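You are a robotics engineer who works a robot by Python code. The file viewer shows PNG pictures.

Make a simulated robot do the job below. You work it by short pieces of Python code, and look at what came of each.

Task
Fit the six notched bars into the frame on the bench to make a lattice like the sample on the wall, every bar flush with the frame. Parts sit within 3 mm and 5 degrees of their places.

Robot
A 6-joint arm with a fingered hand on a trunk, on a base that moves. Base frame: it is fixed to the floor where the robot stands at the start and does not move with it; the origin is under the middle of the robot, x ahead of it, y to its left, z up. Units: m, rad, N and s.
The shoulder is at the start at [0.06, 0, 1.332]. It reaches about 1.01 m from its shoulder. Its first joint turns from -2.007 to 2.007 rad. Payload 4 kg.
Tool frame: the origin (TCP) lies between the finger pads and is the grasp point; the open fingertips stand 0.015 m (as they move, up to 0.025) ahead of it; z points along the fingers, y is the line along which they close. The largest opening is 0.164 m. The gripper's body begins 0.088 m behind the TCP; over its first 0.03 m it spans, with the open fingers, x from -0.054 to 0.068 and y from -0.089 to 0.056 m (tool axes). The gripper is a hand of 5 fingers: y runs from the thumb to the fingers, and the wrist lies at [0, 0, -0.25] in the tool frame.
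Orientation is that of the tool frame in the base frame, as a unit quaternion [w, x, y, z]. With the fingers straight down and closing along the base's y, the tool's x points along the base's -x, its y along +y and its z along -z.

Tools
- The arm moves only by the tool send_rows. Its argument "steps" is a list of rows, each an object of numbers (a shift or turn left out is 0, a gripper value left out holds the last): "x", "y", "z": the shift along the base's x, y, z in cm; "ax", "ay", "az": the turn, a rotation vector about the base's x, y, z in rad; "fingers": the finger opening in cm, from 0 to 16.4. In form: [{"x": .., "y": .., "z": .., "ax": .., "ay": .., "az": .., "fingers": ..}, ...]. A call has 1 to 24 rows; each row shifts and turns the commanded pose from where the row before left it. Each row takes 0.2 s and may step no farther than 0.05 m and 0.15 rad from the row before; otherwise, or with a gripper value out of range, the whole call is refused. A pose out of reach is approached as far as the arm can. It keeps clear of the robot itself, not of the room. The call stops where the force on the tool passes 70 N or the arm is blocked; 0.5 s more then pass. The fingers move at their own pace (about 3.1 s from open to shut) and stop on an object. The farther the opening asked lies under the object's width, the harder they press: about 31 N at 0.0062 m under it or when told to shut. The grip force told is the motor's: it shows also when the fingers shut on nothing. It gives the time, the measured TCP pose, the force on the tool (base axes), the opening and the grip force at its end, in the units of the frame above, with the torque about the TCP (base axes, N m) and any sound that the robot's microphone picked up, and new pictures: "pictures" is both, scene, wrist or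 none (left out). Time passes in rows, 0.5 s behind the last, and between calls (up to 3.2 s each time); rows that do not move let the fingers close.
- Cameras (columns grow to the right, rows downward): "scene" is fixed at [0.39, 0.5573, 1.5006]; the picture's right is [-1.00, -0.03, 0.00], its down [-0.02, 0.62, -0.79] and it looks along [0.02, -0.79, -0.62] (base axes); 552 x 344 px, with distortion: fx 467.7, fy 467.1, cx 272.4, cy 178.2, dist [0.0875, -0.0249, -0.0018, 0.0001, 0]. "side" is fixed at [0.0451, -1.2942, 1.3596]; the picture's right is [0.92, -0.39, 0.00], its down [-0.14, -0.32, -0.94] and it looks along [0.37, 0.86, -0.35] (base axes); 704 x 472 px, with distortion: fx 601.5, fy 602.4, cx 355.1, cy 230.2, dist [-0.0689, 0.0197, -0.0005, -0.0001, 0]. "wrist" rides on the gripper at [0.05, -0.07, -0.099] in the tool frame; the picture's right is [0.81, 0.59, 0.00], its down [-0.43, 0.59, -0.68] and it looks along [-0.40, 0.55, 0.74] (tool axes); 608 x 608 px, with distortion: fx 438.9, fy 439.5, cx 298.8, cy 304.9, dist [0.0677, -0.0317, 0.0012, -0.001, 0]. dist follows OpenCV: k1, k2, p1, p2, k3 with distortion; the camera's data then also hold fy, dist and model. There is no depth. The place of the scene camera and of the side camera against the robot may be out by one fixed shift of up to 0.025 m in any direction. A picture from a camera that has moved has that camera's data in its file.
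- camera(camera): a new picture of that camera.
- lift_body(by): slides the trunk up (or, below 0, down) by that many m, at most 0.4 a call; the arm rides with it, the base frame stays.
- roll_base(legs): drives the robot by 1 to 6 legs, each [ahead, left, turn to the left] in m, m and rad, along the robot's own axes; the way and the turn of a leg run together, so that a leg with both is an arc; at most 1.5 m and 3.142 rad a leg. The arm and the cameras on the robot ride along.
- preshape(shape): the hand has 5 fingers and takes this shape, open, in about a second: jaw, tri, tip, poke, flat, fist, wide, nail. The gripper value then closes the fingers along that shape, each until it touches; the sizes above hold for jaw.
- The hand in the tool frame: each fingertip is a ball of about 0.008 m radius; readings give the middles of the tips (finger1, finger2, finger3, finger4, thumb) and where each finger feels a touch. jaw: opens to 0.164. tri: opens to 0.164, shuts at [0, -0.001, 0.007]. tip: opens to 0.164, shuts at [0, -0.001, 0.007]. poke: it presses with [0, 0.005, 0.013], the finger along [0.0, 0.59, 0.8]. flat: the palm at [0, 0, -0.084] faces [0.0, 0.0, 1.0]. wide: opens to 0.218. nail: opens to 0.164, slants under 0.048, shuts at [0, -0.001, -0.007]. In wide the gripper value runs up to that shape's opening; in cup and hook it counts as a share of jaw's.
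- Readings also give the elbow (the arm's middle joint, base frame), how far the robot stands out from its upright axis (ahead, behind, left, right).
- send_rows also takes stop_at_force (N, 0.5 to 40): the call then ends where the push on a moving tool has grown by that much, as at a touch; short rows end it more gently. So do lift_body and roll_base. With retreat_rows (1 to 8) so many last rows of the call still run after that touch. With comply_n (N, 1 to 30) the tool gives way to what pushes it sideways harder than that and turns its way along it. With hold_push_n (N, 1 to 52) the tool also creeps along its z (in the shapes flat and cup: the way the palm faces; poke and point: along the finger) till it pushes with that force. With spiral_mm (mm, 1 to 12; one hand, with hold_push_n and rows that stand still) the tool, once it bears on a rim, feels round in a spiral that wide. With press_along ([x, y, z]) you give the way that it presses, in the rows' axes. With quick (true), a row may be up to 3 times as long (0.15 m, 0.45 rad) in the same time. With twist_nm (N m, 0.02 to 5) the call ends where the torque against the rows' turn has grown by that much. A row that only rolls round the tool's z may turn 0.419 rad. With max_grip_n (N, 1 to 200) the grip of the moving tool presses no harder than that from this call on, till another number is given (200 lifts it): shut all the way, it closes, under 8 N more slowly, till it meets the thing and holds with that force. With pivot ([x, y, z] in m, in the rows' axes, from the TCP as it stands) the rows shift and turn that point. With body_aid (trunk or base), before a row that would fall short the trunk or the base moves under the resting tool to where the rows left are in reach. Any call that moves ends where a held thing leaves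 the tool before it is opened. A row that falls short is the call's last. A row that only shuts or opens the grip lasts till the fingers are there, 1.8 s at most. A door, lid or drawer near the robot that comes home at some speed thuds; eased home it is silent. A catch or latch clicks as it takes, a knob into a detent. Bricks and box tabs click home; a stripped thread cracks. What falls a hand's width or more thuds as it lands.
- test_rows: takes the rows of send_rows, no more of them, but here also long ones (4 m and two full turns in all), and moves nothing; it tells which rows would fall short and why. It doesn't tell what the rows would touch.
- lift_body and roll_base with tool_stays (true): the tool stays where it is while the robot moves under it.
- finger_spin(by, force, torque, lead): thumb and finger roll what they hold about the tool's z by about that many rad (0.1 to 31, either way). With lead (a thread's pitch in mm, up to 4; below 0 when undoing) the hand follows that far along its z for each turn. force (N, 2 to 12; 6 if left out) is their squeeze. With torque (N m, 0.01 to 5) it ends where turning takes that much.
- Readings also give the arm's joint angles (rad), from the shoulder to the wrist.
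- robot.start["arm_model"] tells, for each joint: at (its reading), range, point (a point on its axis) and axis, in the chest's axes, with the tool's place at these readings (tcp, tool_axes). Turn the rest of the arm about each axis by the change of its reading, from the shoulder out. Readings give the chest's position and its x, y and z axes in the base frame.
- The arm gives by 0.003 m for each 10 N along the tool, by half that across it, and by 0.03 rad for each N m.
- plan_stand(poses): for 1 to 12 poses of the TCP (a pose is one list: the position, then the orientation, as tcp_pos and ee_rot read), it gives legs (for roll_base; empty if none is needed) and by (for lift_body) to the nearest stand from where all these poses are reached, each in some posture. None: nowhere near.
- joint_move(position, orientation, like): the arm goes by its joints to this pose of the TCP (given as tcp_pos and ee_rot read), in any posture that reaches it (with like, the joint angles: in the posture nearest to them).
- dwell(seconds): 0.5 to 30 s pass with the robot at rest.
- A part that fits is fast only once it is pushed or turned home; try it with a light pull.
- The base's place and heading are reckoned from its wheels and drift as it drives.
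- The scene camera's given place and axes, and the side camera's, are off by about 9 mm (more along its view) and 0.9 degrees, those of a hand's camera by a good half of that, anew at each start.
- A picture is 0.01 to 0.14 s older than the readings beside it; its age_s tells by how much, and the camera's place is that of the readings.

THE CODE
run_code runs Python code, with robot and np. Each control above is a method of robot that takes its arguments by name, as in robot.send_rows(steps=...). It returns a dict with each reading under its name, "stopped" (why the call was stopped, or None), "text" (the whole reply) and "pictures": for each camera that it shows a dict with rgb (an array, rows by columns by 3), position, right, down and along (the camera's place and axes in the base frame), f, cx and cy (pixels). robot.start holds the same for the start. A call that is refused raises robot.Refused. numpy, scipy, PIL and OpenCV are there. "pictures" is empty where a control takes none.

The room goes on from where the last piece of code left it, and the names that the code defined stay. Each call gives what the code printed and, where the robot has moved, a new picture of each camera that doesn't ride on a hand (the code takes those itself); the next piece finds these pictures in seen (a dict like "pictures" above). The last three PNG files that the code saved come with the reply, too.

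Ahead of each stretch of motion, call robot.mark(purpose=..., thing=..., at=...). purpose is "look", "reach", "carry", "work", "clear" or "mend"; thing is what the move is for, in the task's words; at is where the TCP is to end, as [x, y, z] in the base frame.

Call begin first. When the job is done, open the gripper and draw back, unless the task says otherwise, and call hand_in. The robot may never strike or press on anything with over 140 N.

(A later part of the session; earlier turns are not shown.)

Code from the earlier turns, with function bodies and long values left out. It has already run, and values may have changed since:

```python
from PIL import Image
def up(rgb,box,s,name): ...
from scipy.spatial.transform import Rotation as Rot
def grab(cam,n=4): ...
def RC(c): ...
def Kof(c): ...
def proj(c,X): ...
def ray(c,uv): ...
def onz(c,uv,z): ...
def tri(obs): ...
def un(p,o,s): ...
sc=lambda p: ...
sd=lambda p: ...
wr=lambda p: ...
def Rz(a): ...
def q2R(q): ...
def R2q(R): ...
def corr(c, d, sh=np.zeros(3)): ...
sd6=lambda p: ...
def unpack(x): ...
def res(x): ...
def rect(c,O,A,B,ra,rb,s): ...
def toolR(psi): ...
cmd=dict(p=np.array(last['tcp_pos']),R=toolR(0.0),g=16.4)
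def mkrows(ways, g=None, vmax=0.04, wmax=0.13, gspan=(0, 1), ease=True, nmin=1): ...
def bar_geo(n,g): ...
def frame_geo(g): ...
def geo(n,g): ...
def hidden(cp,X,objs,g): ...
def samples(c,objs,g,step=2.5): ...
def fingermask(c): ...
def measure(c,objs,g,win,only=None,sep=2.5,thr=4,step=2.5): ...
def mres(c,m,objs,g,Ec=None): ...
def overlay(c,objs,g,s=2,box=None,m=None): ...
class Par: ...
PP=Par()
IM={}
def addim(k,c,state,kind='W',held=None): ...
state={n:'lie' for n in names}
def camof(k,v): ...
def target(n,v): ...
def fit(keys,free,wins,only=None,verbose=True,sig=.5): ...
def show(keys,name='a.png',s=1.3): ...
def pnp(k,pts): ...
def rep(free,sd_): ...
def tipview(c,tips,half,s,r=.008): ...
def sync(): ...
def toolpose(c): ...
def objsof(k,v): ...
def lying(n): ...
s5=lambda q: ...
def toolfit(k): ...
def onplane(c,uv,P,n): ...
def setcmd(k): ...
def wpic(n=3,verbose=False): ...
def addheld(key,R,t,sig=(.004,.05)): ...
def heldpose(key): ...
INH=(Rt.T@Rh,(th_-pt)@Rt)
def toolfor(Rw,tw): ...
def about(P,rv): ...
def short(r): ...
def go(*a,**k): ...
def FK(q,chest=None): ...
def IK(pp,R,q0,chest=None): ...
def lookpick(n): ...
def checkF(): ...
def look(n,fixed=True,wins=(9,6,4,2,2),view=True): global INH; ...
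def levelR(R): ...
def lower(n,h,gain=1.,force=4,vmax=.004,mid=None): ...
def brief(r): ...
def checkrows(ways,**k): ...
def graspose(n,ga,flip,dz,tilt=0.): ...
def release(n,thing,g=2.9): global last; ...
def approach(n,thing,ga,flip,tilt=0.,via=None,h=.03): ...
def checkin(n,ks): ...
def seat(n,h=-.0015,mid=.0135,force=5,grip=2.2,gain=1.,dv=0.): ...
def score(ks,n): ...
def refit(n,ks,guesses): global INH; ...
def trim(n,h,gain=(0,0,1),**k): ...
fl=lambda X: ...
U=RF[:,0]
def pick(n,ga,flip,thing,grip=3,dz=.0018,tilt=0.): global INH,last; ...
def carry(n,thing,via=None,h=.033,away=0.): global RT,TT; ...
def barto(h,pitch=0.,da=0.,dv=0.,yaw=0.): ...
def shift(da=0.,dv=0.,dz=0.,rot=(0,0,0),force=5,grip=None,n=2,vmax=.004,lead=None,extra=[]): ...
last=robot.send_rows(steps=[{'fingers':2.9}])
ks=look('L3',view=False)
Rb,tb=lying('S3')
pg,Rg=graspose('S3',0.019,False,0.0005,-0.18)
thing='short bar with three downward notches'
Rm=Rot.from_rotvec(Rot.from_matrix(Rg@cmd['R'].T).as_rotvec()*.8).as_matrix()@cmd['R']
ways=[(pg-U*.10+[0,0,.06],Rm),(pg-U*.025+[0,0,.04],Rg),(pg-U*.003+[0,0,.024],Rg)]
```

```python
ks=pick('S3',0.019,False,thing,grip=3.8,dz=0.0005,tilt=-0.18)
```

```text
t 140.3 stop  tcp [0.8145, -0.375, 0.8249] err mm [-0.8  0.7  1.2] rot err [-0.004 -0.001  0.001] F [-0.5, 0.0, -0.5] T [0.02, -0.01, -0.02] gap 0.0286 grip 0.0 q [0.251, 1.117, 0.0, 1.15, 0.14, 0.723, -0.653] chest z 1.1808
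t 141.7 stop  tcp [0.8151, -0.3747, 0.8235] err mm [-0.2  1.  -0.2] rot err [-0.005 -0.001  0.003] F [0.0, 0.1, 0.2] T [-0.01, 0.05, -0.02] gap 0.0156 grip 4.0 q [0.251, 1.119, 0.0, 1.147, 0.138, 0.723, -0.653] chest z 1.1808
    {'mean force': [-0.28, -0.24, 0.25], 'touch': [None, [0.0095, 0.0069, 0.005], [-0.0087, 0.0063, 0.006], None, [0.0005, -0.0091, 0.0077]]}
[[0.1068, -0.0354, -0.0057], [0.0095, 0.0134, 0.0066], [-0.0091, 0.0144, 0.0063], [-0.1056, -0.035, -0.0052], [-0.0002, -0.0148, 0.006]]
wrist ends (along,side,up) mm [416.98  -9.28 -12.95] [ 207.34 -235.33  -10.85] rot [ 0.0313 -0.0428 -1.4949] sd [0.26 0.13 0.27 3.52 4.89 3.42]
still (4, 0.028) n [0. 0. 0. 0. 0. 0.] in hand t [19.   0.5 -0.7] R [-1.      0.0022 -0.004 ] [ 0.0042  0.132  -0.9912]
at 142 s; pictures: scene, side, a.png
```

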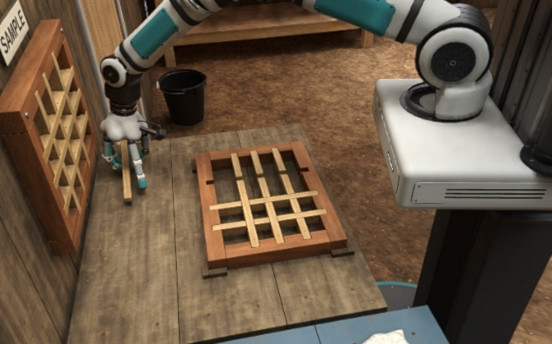

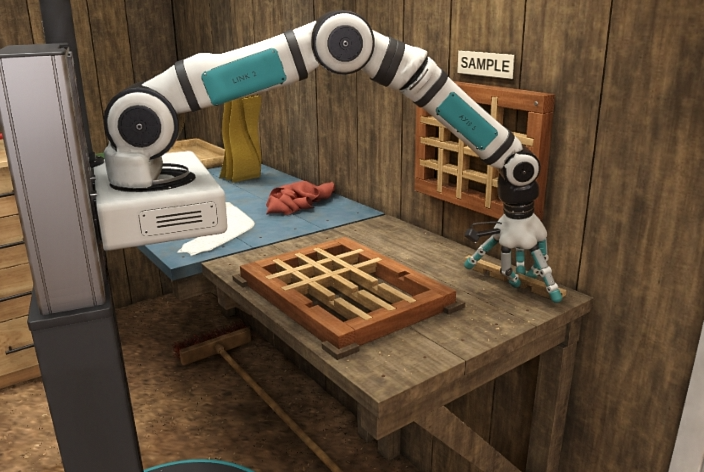

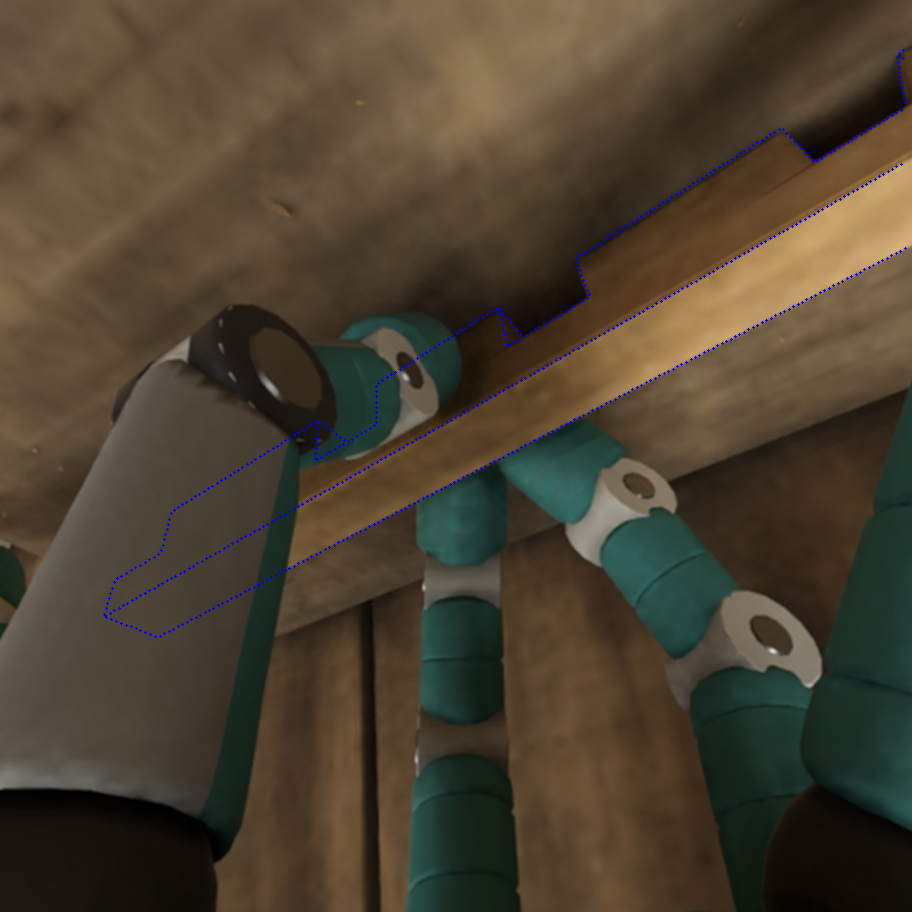

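```python
n='S3'; RT,TT=target(n,PP.v); pe,Re=toolfor(RT,TT+[0,0,.034]); pf,_=toolfor(RT,TT)
robot.mark(purpose='carry',thing=thing,at=[float(x) for x in pf])
d=pe-cmd['p']; d[2]=0; d/=np.linalg.norm(d)
ways=[(cmd['p']+[0,0,.02]-U*.004,cmd['R']),(cmd['p']+d*.015+[0,0,.055]-U*.025,cmd['R'])]
go(ways,vmax=.03,wmax=.11); print(last['fingertips'])
ks=look(n,fixed=False)
```

```text
t 142.9 stop  tcp [0.7762, -0.3769, 0.8783] err mm [-0.3  0.8  1.1] rot err [ 0.008 -0.003 -0.   ] F [0.6, -0.3, -1.1] T [0.0, 0.03, 0.02] gap 0.0145 grip 4.0 q [0.274, 0.92, 0.0, 1.377, 0.161, 0.696, -0.693] chest z 1.1808
    {'touch': [None, [0.0083, 0.0067, 0.0053], [-0.0087, 0.0072, 0.0063], None, [0.0002, -0.0088, 0.0082]]}
[[0.0991, -0.0317, 0.0009], [0.009, 0.0122, 0.0055], [-0.009, 0.0127, 0.0074], [-0.1011, -0.0329, -0.0013], [-0.0002, -0.0148, 0.006]]
wrist ends (along,side,up) mm [379.6   -3.14  37.05] [ 166.86 -229.14   48.03] rot [ 0.0166 -0.0888 -1.5066] sd [0.19 0.08 0.18 2.94 3.91 3.1 ]
still (4, 0.032) n [0. 0. 0. 0. 0. 0.] in hand t [19.3  0.6  1.1] R [-0.9987 -0.0019 -0.0516] [ 0.051   0.1179 -0.9917]
at 143 s; pictures: scene, side, a.png
```

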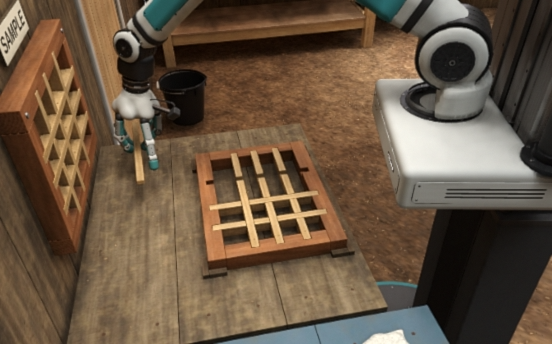

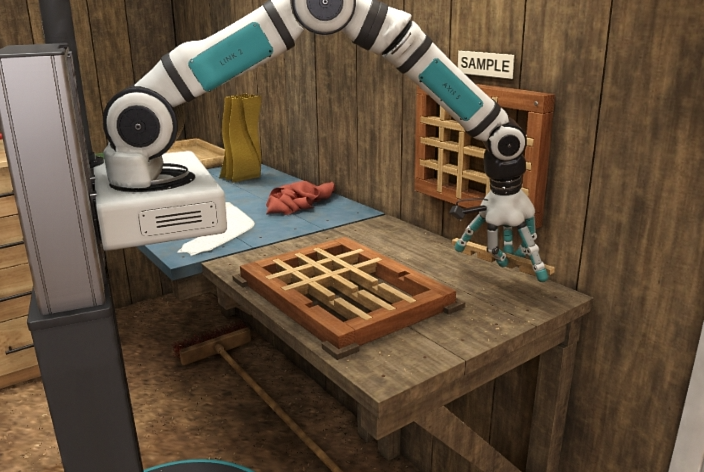

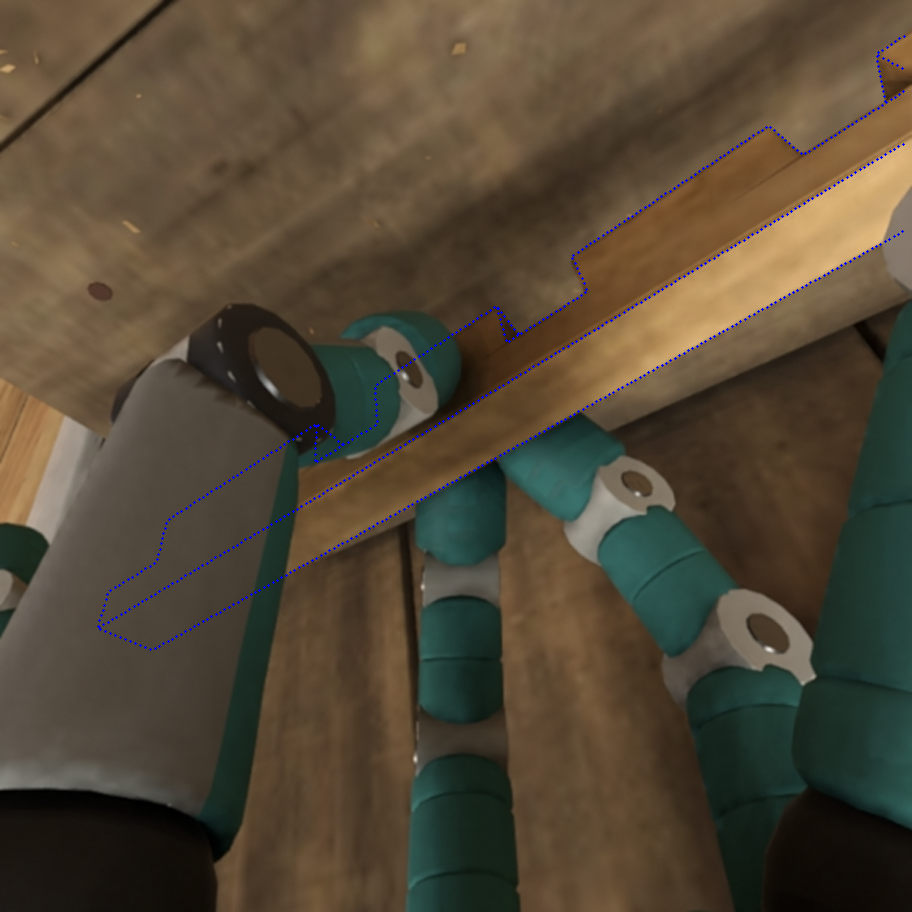

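```python
for k in IM:
    if k[0]=='W':
        st=IM[k]['state']
        for m in('S1','S2'):
            if isinstance(st.get(m),str) and st[m][0]=='h':
                try:
                    Rh,th=heldpose(st[m]); Rt,pt=toolfit(k); R_,T_=target(m,PP.v); L=PP.v['g'][14]/2-.009
                    e=[((th+Rh@np.array([a,0,0]))-T_)@R_-[a,0,0] for a in(-L,L)]
                    w=IM[k]; tips=(w['tips'] if 'tips' in w else w['cam']['tips'])
                    tp=(tips@Rt.T+pt-T_)@R_
                    print(k,m,'ends',np.round(e[0]*1e3,1),np.round(e[1]*1e3,1),'inh t',np.round((th-pt)@Rt*1e3,1),'z',np.round((Rt.T@Rh)[:,2],3),'f1',np.round(tp[0]*1e3,0),'f4',np.round(tp[3]*1e3,0))
                except Exception as ex: print(k,ex, list(IM[k]))
```

```text
W21 'cam' ['c', 'kind', 'state', 'held']
W22 'cam' ['c', 'kind', 'state', 'held']
W23 'cam' ['c', 'kind', 'state', 'held']
W24 'cam' ['c', 'kind', 'state', 'held']
W25 'cam' ['c', 'kind', 'state', 'held']
W26 'cam' ['c', 'kind', 'state', 'held']
W27 'cam' ['c', 'kind', 'state', 'held']
W28 'cam' ['c', 'kind', 'state', 'held']
W29 'cam' ['c', 'kind', 'state', 'held']
W30 'cam' ['c', 'kind', 'state', 'held']
W31 'cam' ['c', 'kind', 'state', 'held']
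W45 'cam' ['c', 'kind', 'state', 'held']
W46 'cam' ['c', 'kind', 'state', 'held']
W47 'cam' ['c', 'kind', 'state', 'held']
W48 'cam' ['c', 'kind', 'state', 'held']
W49 'cam' ['c', 'kind', 'state', 'held']
W50 'cam' ['c', 'kind', 'state', 'held']
W51 'cam' ['c', 'kind', 'state', 'held']
W52 'cam' ['c', 'kind', 'state', 'held']
W53 'cam' ['c', 'kind', 'state', 'held']
at 143 s; pictures: none, as the robot has not moved
```

```python
for k in IM:
    if k[0]=='W':
        st=IM[k]['state']
        for m in('S1','S2'):
            if isinstance(st.get(m),str) and st[m][0]=='h':
                    Rh,th=heldpose(st[m]); Rt,pt=toolfit(k); R_,T_=target(m,PP.v); L=PP.v['g'][14]/2-.009
                    e=[((th+Rh@np.array([a,0,0]))-T_)@R_-[a,0,0] for a in(-L,L)]
                    tips=IM[k]['c']['tips']
                    tp=(tips@Rt.T+pt-T_)@R_
                    print(k,m,'ends',np.round(e[0]*1e3,1),np.round(e[1]*1e3,1),'inh t',np.round((th-pt)@Rt*1e3,1),'z',np.round((Rt.T@Rh)[:,2],3),'f1',np.round(tp[0]*1e3,0),'f4',np.round(tp[3]*1e3,0),np.round(tips[3]*1e3,0))
```

```text
W21 S1 ends [-27.3 205.5 -13.1] [-27.3 210.6 -13.6] inh t [19.  -2.   0.8] z [ 0. -0. -1.] f1 [-111.  174.   -9.] f4 [ 99. 179.  -8.] [-106.  -34.   -5.]
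W22 S1 ends [-26.3 206.9 -13. ] [-26.3 211.6 -11.6] inh t [18.  -0.8 -0.3] z [ 0.008 -0.026 -1.   ] f1 [-111.  174.   -9.] f4 [ 99. 179.  -8.] [-106.  -34.   -5.]
W23 S1 ends [-0.6 -4.6 32.4] [-0.7 -0.4 33.2] inh t [18.1 -1.6  0.2] z [ 0.012 -0.013 -1.   ] f1 [-78. -32.  32.] f4 [109. -31.  28.] [-91. -30.   4.]
W24 S1 ends [ 0.2 -0.1 25.9] [ 0.1  0.4 27.1] inh t [18.1 -1.5  0.3] z [ 0.014 -0.012 -1.   ] f1 [-78. -29.  26.] f4 [109. -30.  22.] [-91. -30.   4.]
W25 S1 ends [ 0.8 -0.5 14.8] [ 0.8 -0.  14.2] inh t [18.1 -1.7  0. ] z [ 0.007 -0.024 -1.   ] f1 [-77. -29.  14.] f4 [110. -30.  10.] [-91. -30.   4.]
W26 S1 ends [-0.1  0.2  7.3] [-0.2  0.1 12.3] inh t [18.2 -1.9  0.2] z [ 0.019 -0.026 -0.999] f1 [-78. -28.   8.] f4 [110. -29.   7.] [-92. -30.   4.]
W27 S1 ends [-0.5  0.6  3.5] [-0.6 -0.6 12.3] inh t [18.3 -1.2  1.3] z [ 0.053 -0.002 -0.999] f1 [-87. -31.  14.] f4 [123. -35.  11.] [-105.  -34.   -3.]
W28 S1 ends [-0.4  0.5  0.1] [-0.7  0.9 12.1] inh t [18.5 -1.7  0.7] z [ 0.066 -0.016 -0.998] f1 [-86. -30.  12.] f4 [123. -33.  11.] [-105.  -34.   -5.]
W29 S1 ends [-0.4  0.3  0.2] [-0.7  0.5 12.1] inh t [18.5 -1.2  0.5] z [ 0.066 -0.019 -0.998] f1 [-86. -31.  12.] f4 [123. -34.  11.] [-105.  -34.   -5.]
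W30 S1 ends [-0.4  0.   0. ] [-0.6 -0.7 10. ] inh t [18.2 -0.8  0.9] z [ 0.058 -0.01  -0.998] f1 [-87. -32.  11.] f4 [123. -35.  10.] [-105.  -34.   -5.]
W31 S1 ends [-0.3 -0.3 -0.2] [-0.3 -0.6  1.1] inh t [18.1 -1.4 -0. ] z [ 0.008 -0.015 -1.   ] f1 [-87. -31.   5.] f4 [124. -36.   6.] [-107.  -36.   -6.]
W45 S2 ends [418.6 181.9 -11.7] [194.2 -44.7 -10.8] inh t [20.  -0.5  1. ] z [-0.001  0.148 -0.989] f1 [273. 154. -11.] f4 [272. -58.  -9.] [-107.  -34.   -6.]
W46 S2 ends [ 1.2  1.4 25. ] [ 0.8 -4.5 38.4] inh t [20.3 -0.4  2.9] z [ 0.065  0.099 -0.993] f1 [-77. -32.  30.] f4 [119. -35.  29.] [-98. -32.   0.]
W47 S2 ends [-0.6  0.3 27.5] [-0.7  0.2 32.8] inh t [20.3 -0.5  2.9] z [ 0.066  0.095 -0.993] f1 [-78. -32.  33.] f4 [118. -30.  25.] [-98. -32.   0.]
W48 S2 ends [-0.4  0.7 14.4] [-0.5  0.1 20.3] inh t [20.4 -0.6  2.7] z [ 0.068  0.102 -0.992] f1 [-78. -32.  20.] f4 [118. -30.  12.] [-98. -32.   0.]
W49 S2 ends [ 0.4 -0.1 11.5] [ 0.4 -0.8 12. ] inh t [20.2 -0.4  2.4] z [ 0.043  0.101 -0.994] f1 [-81. -34.  17.] f4 [124. -33.   9.] [-103.  -34.   -3.]
W50 S2 ends [-0.6 -0.2  6.4] [-0.7 -0.3 12.6] inh t [20.2 -0.8  3.2] z [ 0.069  0.071 -0.995] f1 [-83. -35.  15.] f4 [123. -31.   8.] [-103.  -33.   -4.]
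W51 S2 ends [-0.2  0.8 -0.2] [-0.5 -0.2 11.5] inh t [20.3 -0.   2.6] z [ 0.06   0.087 -0.994] f1 [-86. -36.  12.] f4 [127. -33.   9.] [-106.  -34.   -5.]
W52 S2 ends [-0.2  0.8 -0. ] [-0.3 -0.3  7.5] inh t [20.5 -0.6  1.9] z [ 0.041  0.069 -0.997] f1 [-85. -36.   9.] f4 [127. -34.   7.] [-107.  -36.   -6.]
W53 S2 ends [ 0.   1.2 -0.8] [ 0.   0.1 -0. ] inh t [20.5 -0.7  6.4] z [ 0.01   0.099 -0.995] f1 [-85. -36.   9.] f4 [128. -34.   8.] [-107.  -36.   -6.]
at 143 s; pictures: none, as the robot has not moved
```

```python
pe,Re=barto(.033,pitch=-.022,da=0.0002)
d=pe-cmd['p']; d[2]=0; d/=np.linalg.norm(d)
Rm=Rot.from_rotvec(Rot.from_matrix(Re@cmd['R'].T).as_rotvec()*.94).as_matrix()@cmd['R']
ways=[(pe-d*.015+[0,0,.017],Rm),(pe,Re)]
print(pe,cmd['p'],Rot.from_matrix(Re@cmd['R'].T).as_rotvec())
checkrows(ways,vmax=.03,wmax=.11)
go(ways,vmax=.03,wmax=.11); print(last['fingertips'])
ks=look('S3')
```

```text
[ 0.4973 -0.3057  0.8683] [ 0.7759 -0.3786  0.8783] [-0.0486  0.0616  1.5061]
15 every row is in reach
t 146.4 stop  tcp [0.4983, -0.3038, 0.8681] err mm [ 1.   1.9 -0.2] rot err [ 0.    -0.001  0.003] F [-0.7, 0.6, -0.2] T [-0.01, -0.01, -0.01] gap 0.0151 grip 4.0 q [0.278, 0.506, 0.0, 2.22, 0.187, 0.504, -2.255] chest z 1.1809
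    {'touch': [None, [0.0104, 0.0074, 0.0062], [-0.0091, 0.0078, 0.006], None, [-0.0001, -0.0081, 0.008]]}
[[0.0991, -0.0317, 0.0009], [0.0098, 0.0137, 0.0058], [-0.009, 0.0127, 0.0074], [-0.0983, -0.0318, 0.0003], [-0.0002, -0.0148, 0.006]]
wrist ends (along,side,up) mm [ 0.79 -0.26 30.67] [ 0.74  4.06 32.43] rot [ 0.0192 -0.0076  0.0191] sd [0.08 0.23 0.26 3.9  3.84 3.48]
win 1.5 {'W72': (715, 0.21), 'S72': (310, 0.12), 'D72': (339, 0.12)}
all   ends (along,side,up) mm [ 0.2  -1.75 31.2 ] [ 0.16  1.75 33.95] rot [ 0.0208 -0.012   0.0156] sd [0.3  0.34 0.21 3.99 2.47 2.22]
still (4, 0.016) n [-0.2 -0.4 -2.  -0.5  0.8 -1.9] in hand t [19.2  0.4  0.9] R [-0.9992  0.0108 -0.0396] [ 0.0405  0.0961 -0.9945]
at 146 s; pictures: scene, side, a.png, b.png
```

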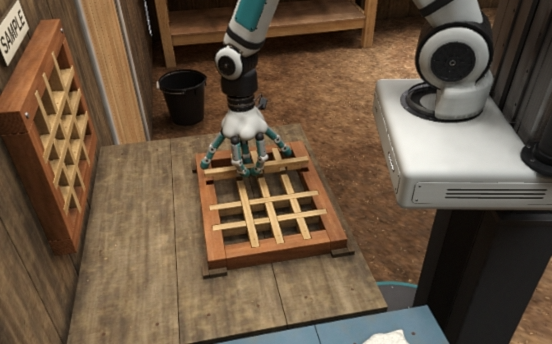

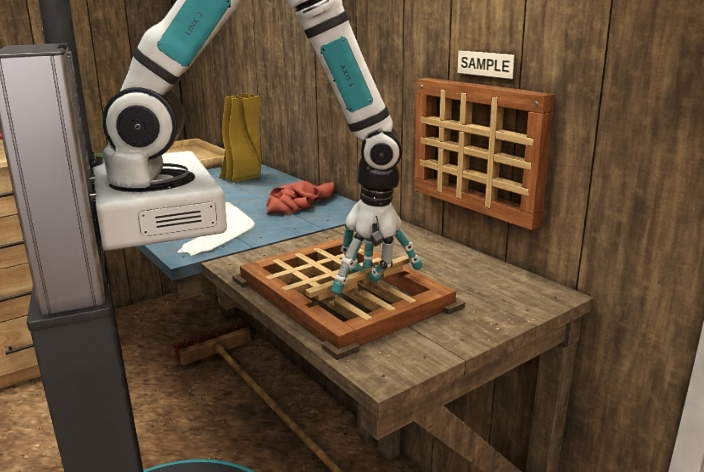

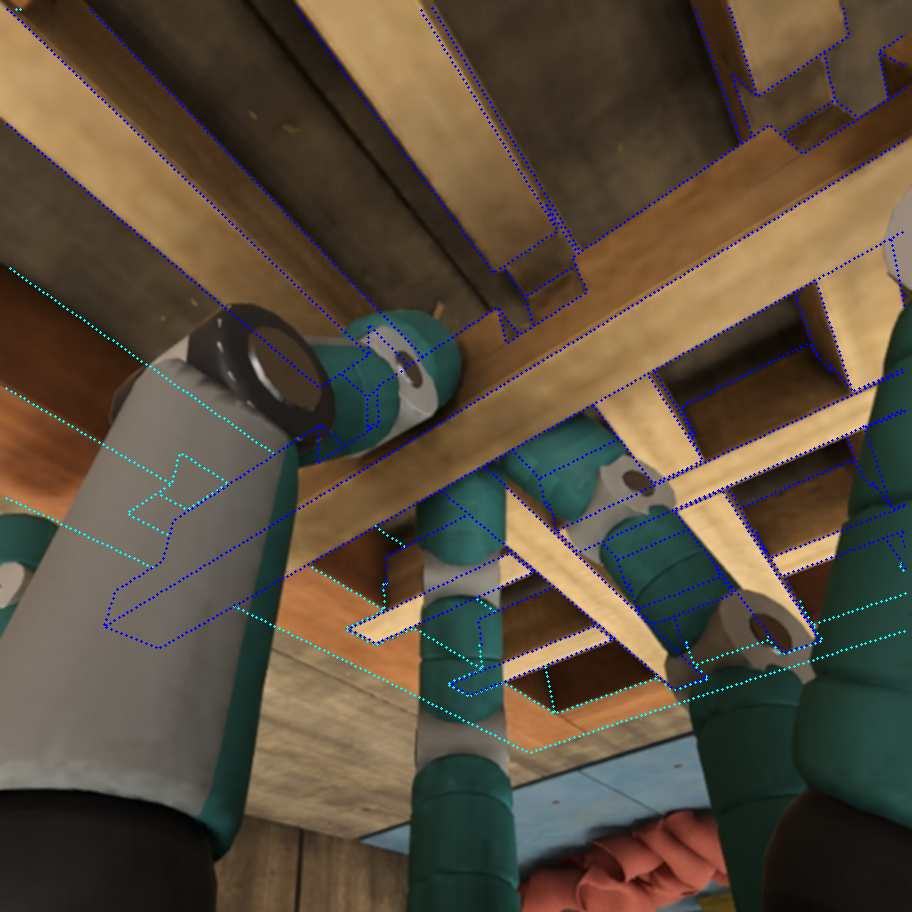

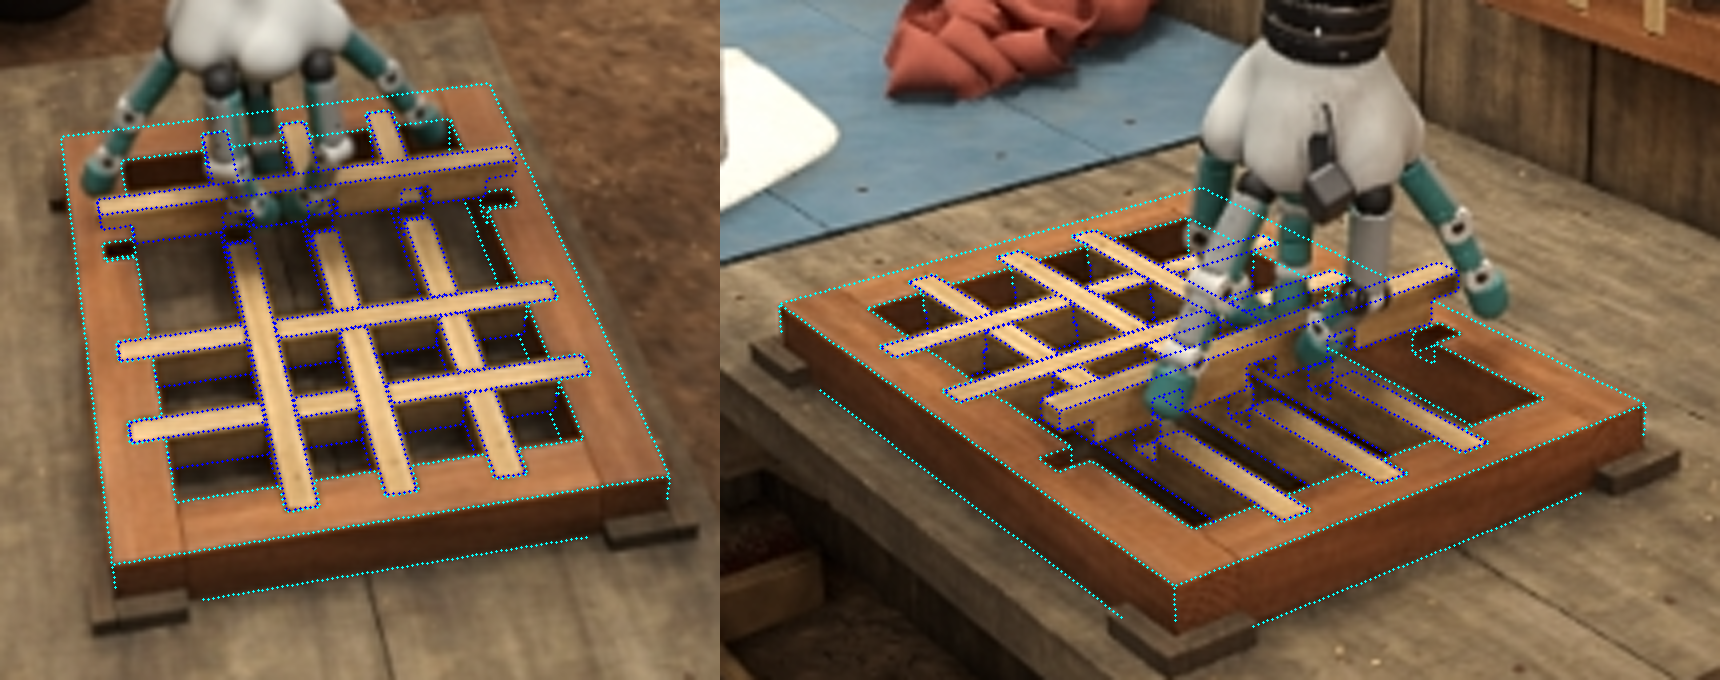

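```python
pe,Re=barto(.0278,pitch=-.022,da=-0.0004)
print(np.round((pe-cmd['p'])*1e3,2),Rot.from_matrix(Re@cmd['R'].T).as_rotvec())
go([(pe,Re)],vmax=.004,nmin=3,kw=dict(stop_at_force=4)); print(last['fingertips'])
ks=look('S3')
```

```text
[-0.51 -0.42 -4.57] [-0.0178 -0.0145 -0.0158]
t 147.4 stop  tcp [0.4976, -0.3035, 0.8647] err mm [1.  2.4 1.6] rot err [ 0.004 -0.001 -0.001] F [1.4, -0.2, -0.5] T [0.01, -0.01, 0.0] gap 0.0155 grip 3.7 q [0.271, 0.508, 0.0, 2.232, 0.182, 0.471, -2.231] chest z 1.1809
    {'touch': [None, [0.0095, 0.0068, 0.0056], [-0.0092, 0.0076, 0.0056], None, [-0.0003, -0.0088, 0.0075]]}
[[0.0991, -0.0317, 0.0009], [0.0098, 0.0137, 0.0058], [-0.0091, 0.0131, 0.0056], [-0.0983, -0.0318, 0.0003], [-0.0002, -0.0148, 0.006]]
wrist ends (along,side,up) mm [ 0.73  0.28 24.59] [ 0.61  0.7  31.88] rot [ 0.0098 -0.0322  0.002 ] sd [0.08 0.21 0.24 3.89 3.57 3.09]
win 1.5 {'W73': (722, 0.24), 'S73': (307, 0.13), 'D73': (337, 0.12)}
all   ends (along,side,up) mm [ 0.66  0.39 25.46] [ 0.56  0.33 32.39] rot [ 0.0102 -0.0306 -0.0001] sd [0.16 0.16 0.22 3.88 2.62 2.1 ]
still (4, 0.038) n [-0.3  1.3 -0.6 -3.8 -1.1 -2.2] in hand t [19.3  0.2  1. ] R [-0.9987  0.0112 -0.0506] [ 0.0514  0.0898 -0.9946]
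at 147 s; pictures: scene, side, a.png, b.png
```

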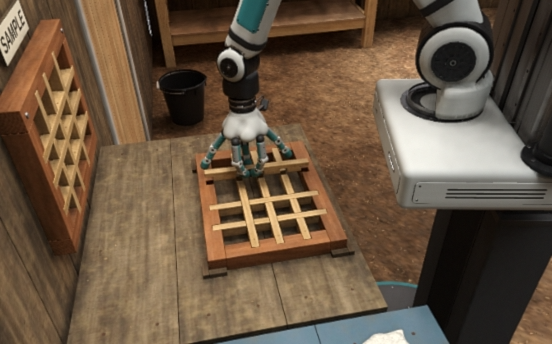

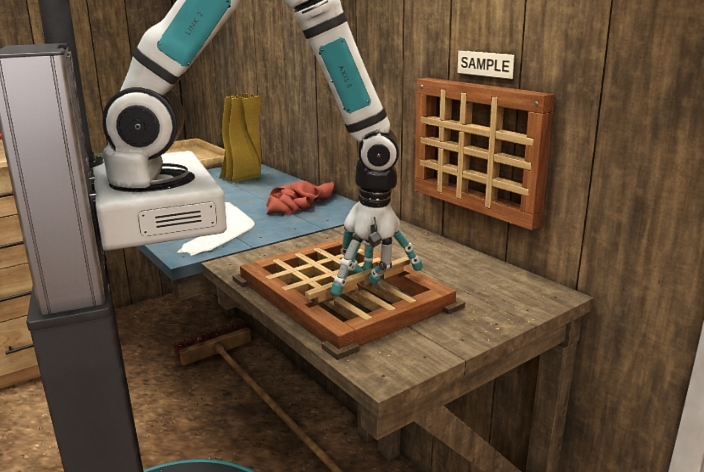

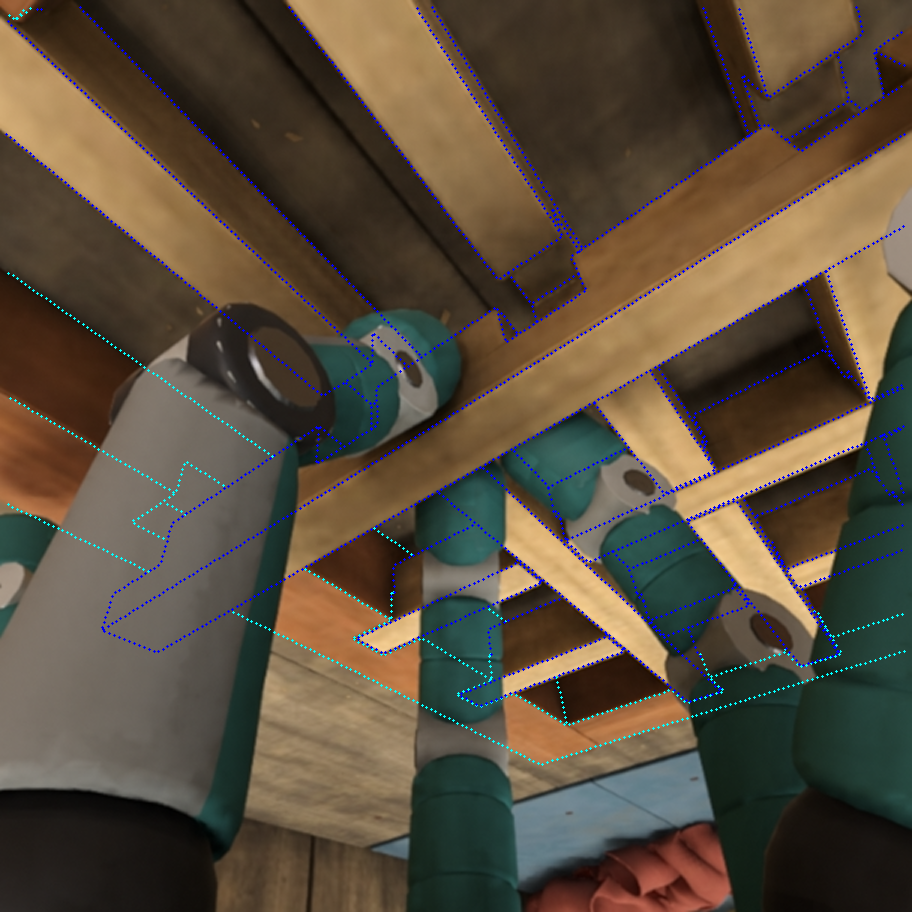

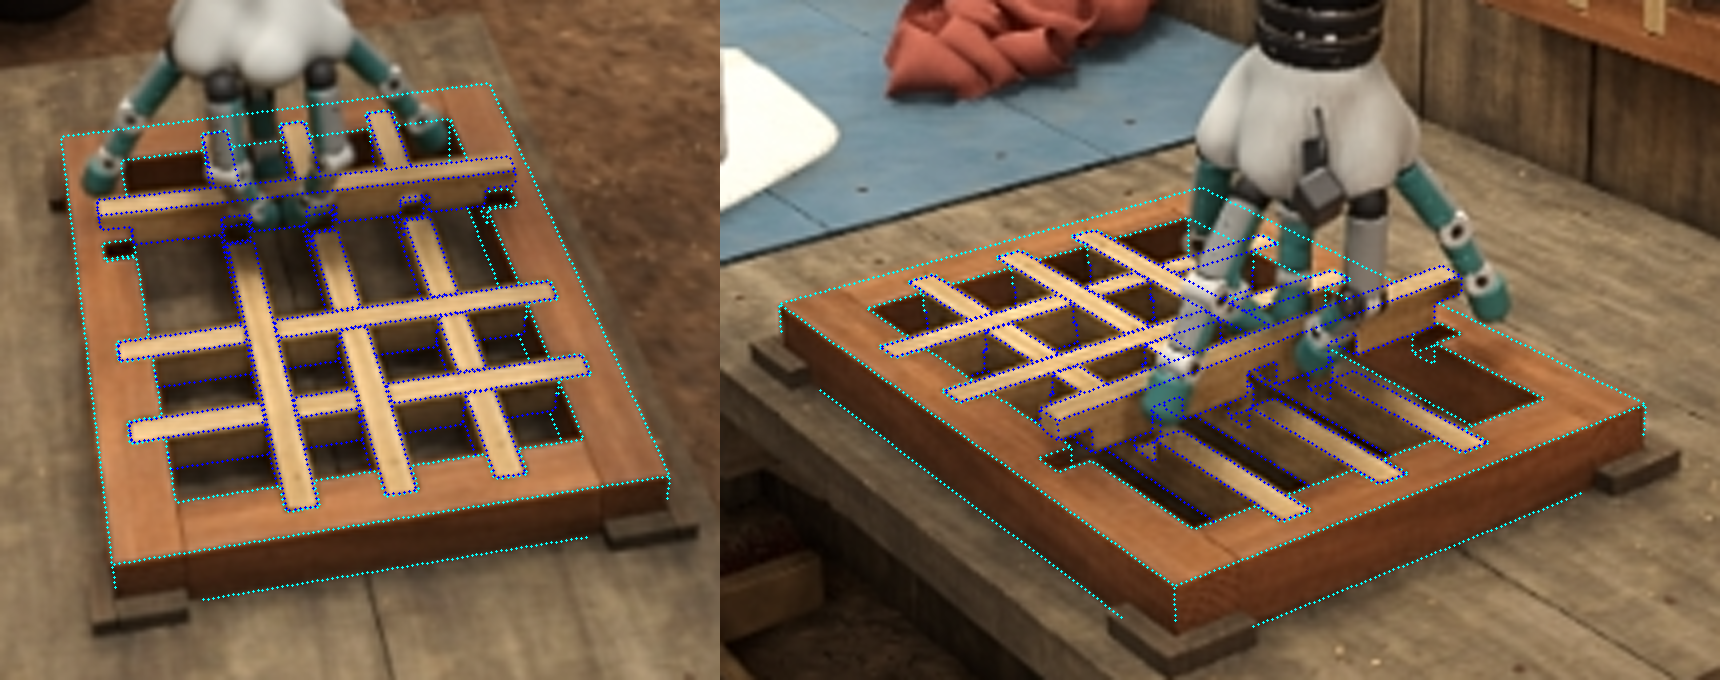

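```python
ks=look('S3',view=False)
ks=look('S3',view=False)
Image.fromarray(overlay(camof(ks[0],PP.v),objsof(ks[0],PP.v),PP.v['g'],4,(300,20,608,260))).save('a.png')
Image.fromarray(np.hstack([overlay(camof(ks[1],PP.v),objsof(ks[1],PP.v),PP.v['g'],8,(195,145,320,200))])).save('b.png')
```

```text
wrist ends (along,side,up) mm [ 0.74  0.31 24.62] [ 0.62  0.77 31.83] rot [ 0.0099 -0.0318  0.0022] sd [0.08 0.2  0.24 3.85 3.53 3.07]
win 1.5 {'W74': (721, 0.24), 'S74': (308, 0.13), 'D74': (337, 0.12)}
all   ends (along,side,up) mm [ 0.68  0.41 25.47] [ 0.57  0.41 32.34] rot [ 0.0107 -0.0303  0.0001] sd [0.16 0.16 0.22 3.85 2.62 2.11]
still (4, 0.028) n [-0.2  1.3 -0.6 -3.8 -1.1 -2.2] in hand t [19.2  0.2  1. ] R [-0.9987  0.0114 -0.0503] [ 0.0511  0.0893 -0.9947]
wrist ends (along,side,up) mm [ 0.69  0.33 24.61] [ 0.58  0.71 31.94] rot [ 0.01   -0.0323  0.0018] sd [0.08 0.21 0.24 3.87 3.56 3.08]
win 1.5 {'W75': (726, 0.25), 'S75': (308, 0.14), 'D75': (337, 0.12)}
all   ends (along,side,up) mm [ 0.66  0.39 25.45] [ 0.55  0.36 32.41] rot [ 0.0108 -0.0307  0.    ] sd [0.16 0.16 0.22 3.86 2.61 2.09]
still (4, 0.025) n [-0.2  1.3 -0.6 -3.7 -1.1 -2.1] in hand t [19.3  0.2  1. ] R [-0.9987  0.0113 -0.0506] [ 0.0514  0.0892 -0.9947]
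at 147 s; pictures: a.png, b.png
```

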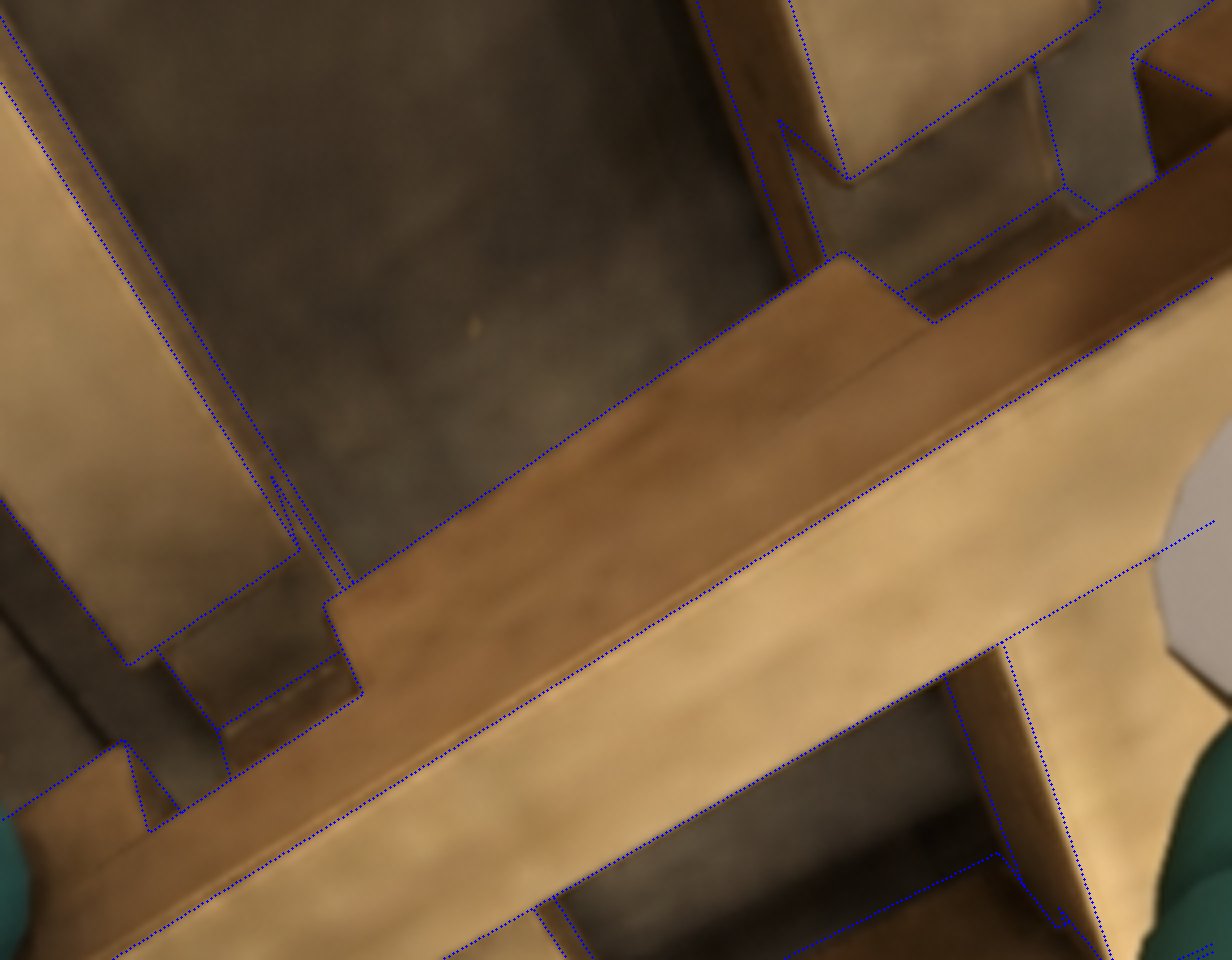

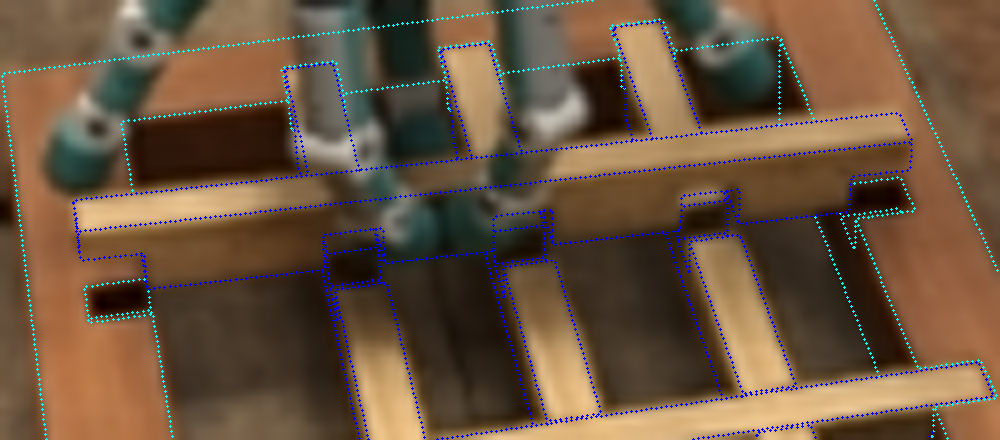

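```python
seat={}
off={'S1':(.33,.45),'S2':(.3,.37),'L1':(-.22,-.4),'L2':(-.15,.8),'L3':(-.19,.03)}
def look2(n,ks):
    global INH
    hk=IM[ks[0]]['state'][n]; keys=[]
    for m in off:
        R_,T_=target(m,PP.v); key='z%s%s'%(m,ks[0]); addheld(key,R_,T_+R_@np.array([off[m][0],off[m][1],0])*1e-3,(.0003,.003)); keys.append(key)
        for k in ks: IM[k]['state'][m]=key
    fit(ks,[hk,'n'+ks[0]]+keys,[3,2,1.5],only=[n,'F']+list(off),verbose=False)
    for m,key in [(n,hk)]+list(zip(off,keys)):
        R_,T_=target(m,PP.v); Rh,th=heldpose(key); L=PP.v['g'][13 if m[0]=='L' else 14]/2-.009
        print(m,[np.round((((th+Rh@np.array([a,0,0]))-T_)@R_-[a,0,0])*1e3,2) for a in(-L,L)],'rot',np.round(Rot.from_matrix(R_.T@Rh).as_rotvec(),4))
    Rt,pt=toolfit(ks[0]); Rh,th=heldpose(hk); INH=(Rt.T@Rh,(th-pt)@Rt); setcmd(ks[0]); print('n',np.round(PP.v['n'+ks[0]]*1e3,1),'inh',np.round(INH[1]*1e3,1))
look2('S3',ks)
Image.fromarray(overlay(camof(ks[0],PP.v),objsof(ks[0],PP.v),PP.v['g'],4,(300,20,608,260))).save('a.png')
look2('S3',['W72','S72','D72']); look2('S3',ks)
```

```text
S3 [array([ 0.29,  0.02, 25.22]), array([ 0.17,  0.08, 32.58])] rot [ 0.0099 -0.0325  0.0005]
S1 [array([0.13, 0.35, 0.15]), array([ 0.13,  0.18, -0.01])] rot [ 0.0018  0.0007 -0.0007]
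S2 [array([0.1, 0.3, 0.3]), array([ 0.1 ,  0.19, -0.12])] rot [ 0.0019  0.0018 -0.0005]
L1 [array([-0.07, -0.16,  0.23]), array([-0.07, -0.28,  0.05])] rot [-0.0026  0.0005 -0.0004]
L2 [array([ 0.04,  0.48, -0.25]), array([0.03, 0.24, 0.48])] rot [ 0.0037 -0.0023 -0.0007]
L3 [array([-0.19, -0.1 , -0.35]), array([-0.19,  0.27,  0.12])] rot [ 0.0011 -0.0015  0.0012]
n [ 0.1  0.8 -1.1 -2.7  0.8 -0.6] inh [19.2  0.2  1.1]
S3 [array([ 0.12, -2.11, 31.17]), array([ 0.07,  1.49, 34.1 ])] rot [ 0.0202 -0.0128  0.016 ]
S1 [array([0.35, 0.29, 0.1 ]), array([0.35, 0.14, 0.05])] rot [ 0.0019  0.0002 -0.0006]
S2 [array([0.03, 0.23, 0.22]), array([ 0.03,  0.19, -0.11])] rot [ 0.0018  0.0015 -0.0002]
L1 [array([-0.14,  0.02,  0.27]), array([-0.14, -0.36,  0.03])] rot [-0.0029  0.0008 -0.0012]
L2 [array([ 0.01,  0.62, -0.15]), array([0.01, 0.23, 0.37])] rot [ 0.0027 -0.0016 -0.0012]
L3 [array([-0.19,  0.  , -0.32]), array([-0.2 ,  0.3 ,  0.08])] rot [ 0.0011 -0.0013  0.0009]
n [-0.3 -0.6 -2.3 -0.3  0.8 -1.4] inh [19.2  0.4  0.8]
S3 [array([ 0.27,  0.01, 25.22]), array([ 0.15,  0.09, 32.59])] rot [ 0.0098 -0.0325  0.0005]
S1 [array([0.35, 0.33, 0.14]), array([0.35, 0.15, 0.05])] rot [ 0.0017  0.0004 -0.0008]
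S2 [array([0.08, 0.29, 0.29]), array([ 0.08,  0.21, -0.11])] rot [ 0.0019  0.0018 -0.0004]
L1 [array([-0.08, -0.14,  0.23]), array([-0.08, -0.25,  0.07])] rot [-0.0026  0.0005 -0.0003]
L2 [array([ 0.04,  0.49, -0.25]), array([0.04, 0.29, 0.47])] rot [ 0.0037 -0.0023 -0.0006]
L3 [array([-0.19, -0.1 , -0.35]), array([-0.19,  0.3 ,  0.11])] rot [ 0.0011 -0.0015  0.0012]
n [ 0.1  0.8 -1.1 -2.7  0.7 -0.4] inh [19.2  0.2  1.1]
at 147 s; pictures: a.png
```

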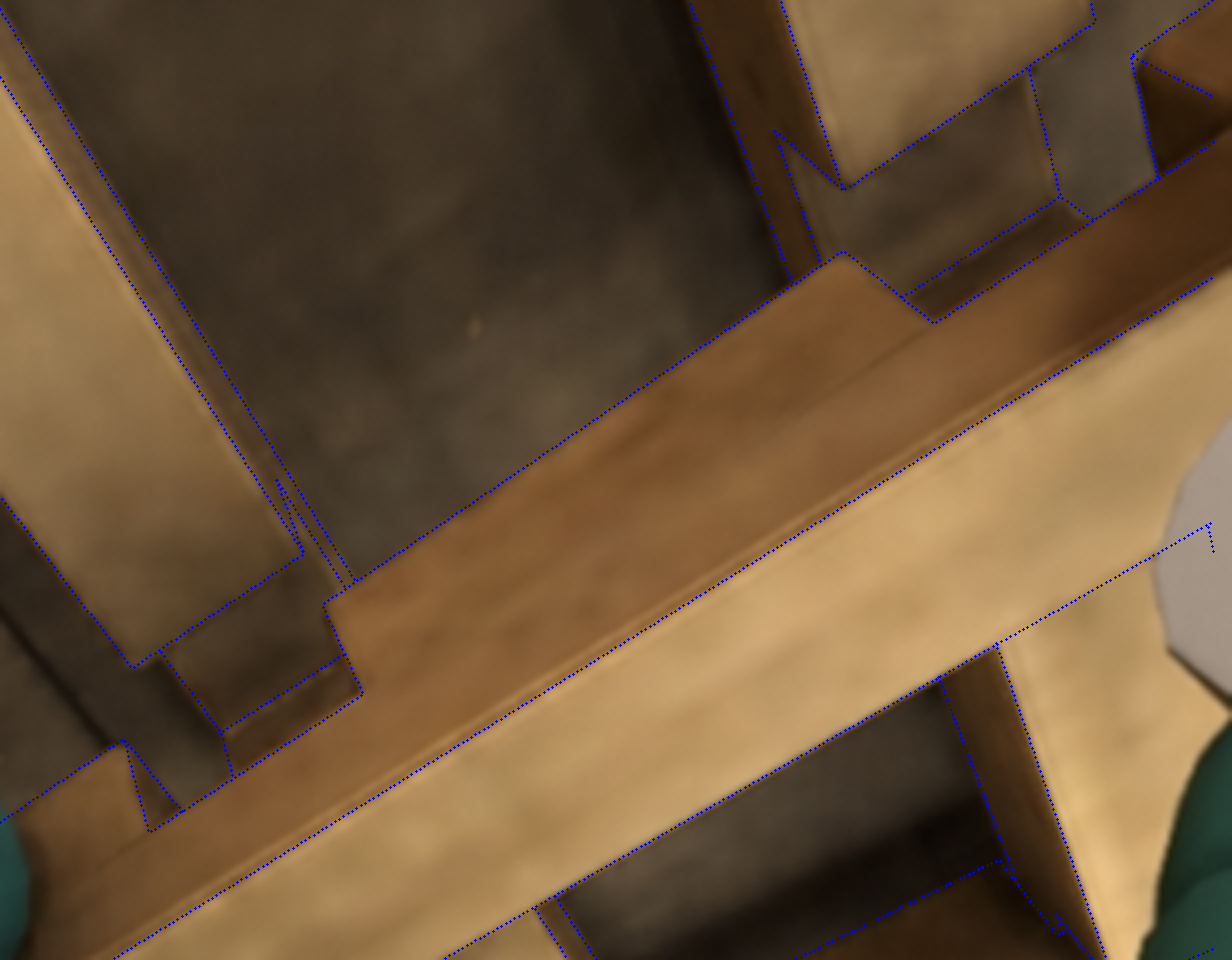

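```python
shift(da=-0.0009,dz=-0.0115,lead=-0.0006,force=4,n=4,vmax=.003)
ks=look('S3'); look2('S3',ks)
```

```text
t 148.8 stop  tcp [0.4963, -0.304, 0.8541] err mm [-0.1  1.7  1.2] rot err [ 0.001 -0.001  0.   ] F [0.9, 1.1, -0.7] T [0.03, 0.0, -0.01] gap 0.0156 grip 3.8 q [0.274, 0.538, 0.0, 2.229, 0.19, 0.445, -2.244] chest z 1.1809
    {'touch': [None, [0.0093, 0.0076, 0.0057], [-0.0102, 0.0069, 0.0056], None, [0.0005, -0.009, 0.0062]]}
[[0.0991, -0.0317, 0.0009], [0.0098, 0.0137, 0.0058], [-0.0097, 0.0132, 0.0064], [-0.0983, -0.0318, 0.0003], [-0.0002, -0.0148, 0.006]]
wrist ends (along,side,up) mm [-1.48  1.62 14.86] [-1.61 -2.64 21.35] rot [ 0.0311 -0.0289 -0.0183] sd [0.08 0.21 0.24 4.28 3.77 3.24]
win 1.5 {'W76': (708, 0.21), 'S76': (292, 0.11), 'D76': (331, 0.12)}
all   ends (along,side,up) mm [-1.4   1.43 15.04] [-1.51 -2.46 21.2 ] rot [ 0.0322 -0.0274 -0.0167] sd [0.28 0.16 0.23 4.45 2.89 2.44]
still (4, 0.04) n [ 0.1  0.1 -0.4 -2.9  2.  -1.1] in hand t [19.   0.   0.5] R [-0.9989 -0.0055 -0.0475] [ 0.047   0.0674 -0.9966]
S3 [array([-1.23,  1.26, 14.75]), array([-1.35, -2.45, 21.11])] rot [ 0.0328 -0.0283 -0.0159]
S1 [array([0.25, 0.3 , 0.04]), array([0.25, 0.18, 0.06])] rot [ 0.0014 -0.0001 -0.0006]
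S2 [array([0.26, 0.27, 0.26]), array([ 0.26,  0.16, -0.03])] rot [ 0.002   0.0012 -0.0005]
L1 [array([-0.09,  0.36,  0.34]), array([-0.09, -0.16,  0.09])] rot [-0.0042  0.0008 -0.0016]
L2 [array([ 0.17,  0.62, -0.09]), array([0.17, 0.18, 0.38])] rot [ 0.0034 -0.0015 -0.0014]
L3 [array([-0.11, -0.09, -0.42]), array([-0.11,  0.42,  0.18])] rot [ 0.0009 -0.0019  0.0016]
n [-0.1 -0.1 -0.2 -2.   1.7 -0.2] inh [19.   0.   0.4]
at 149 s; pictures: scene, side, a.png, b.png
```

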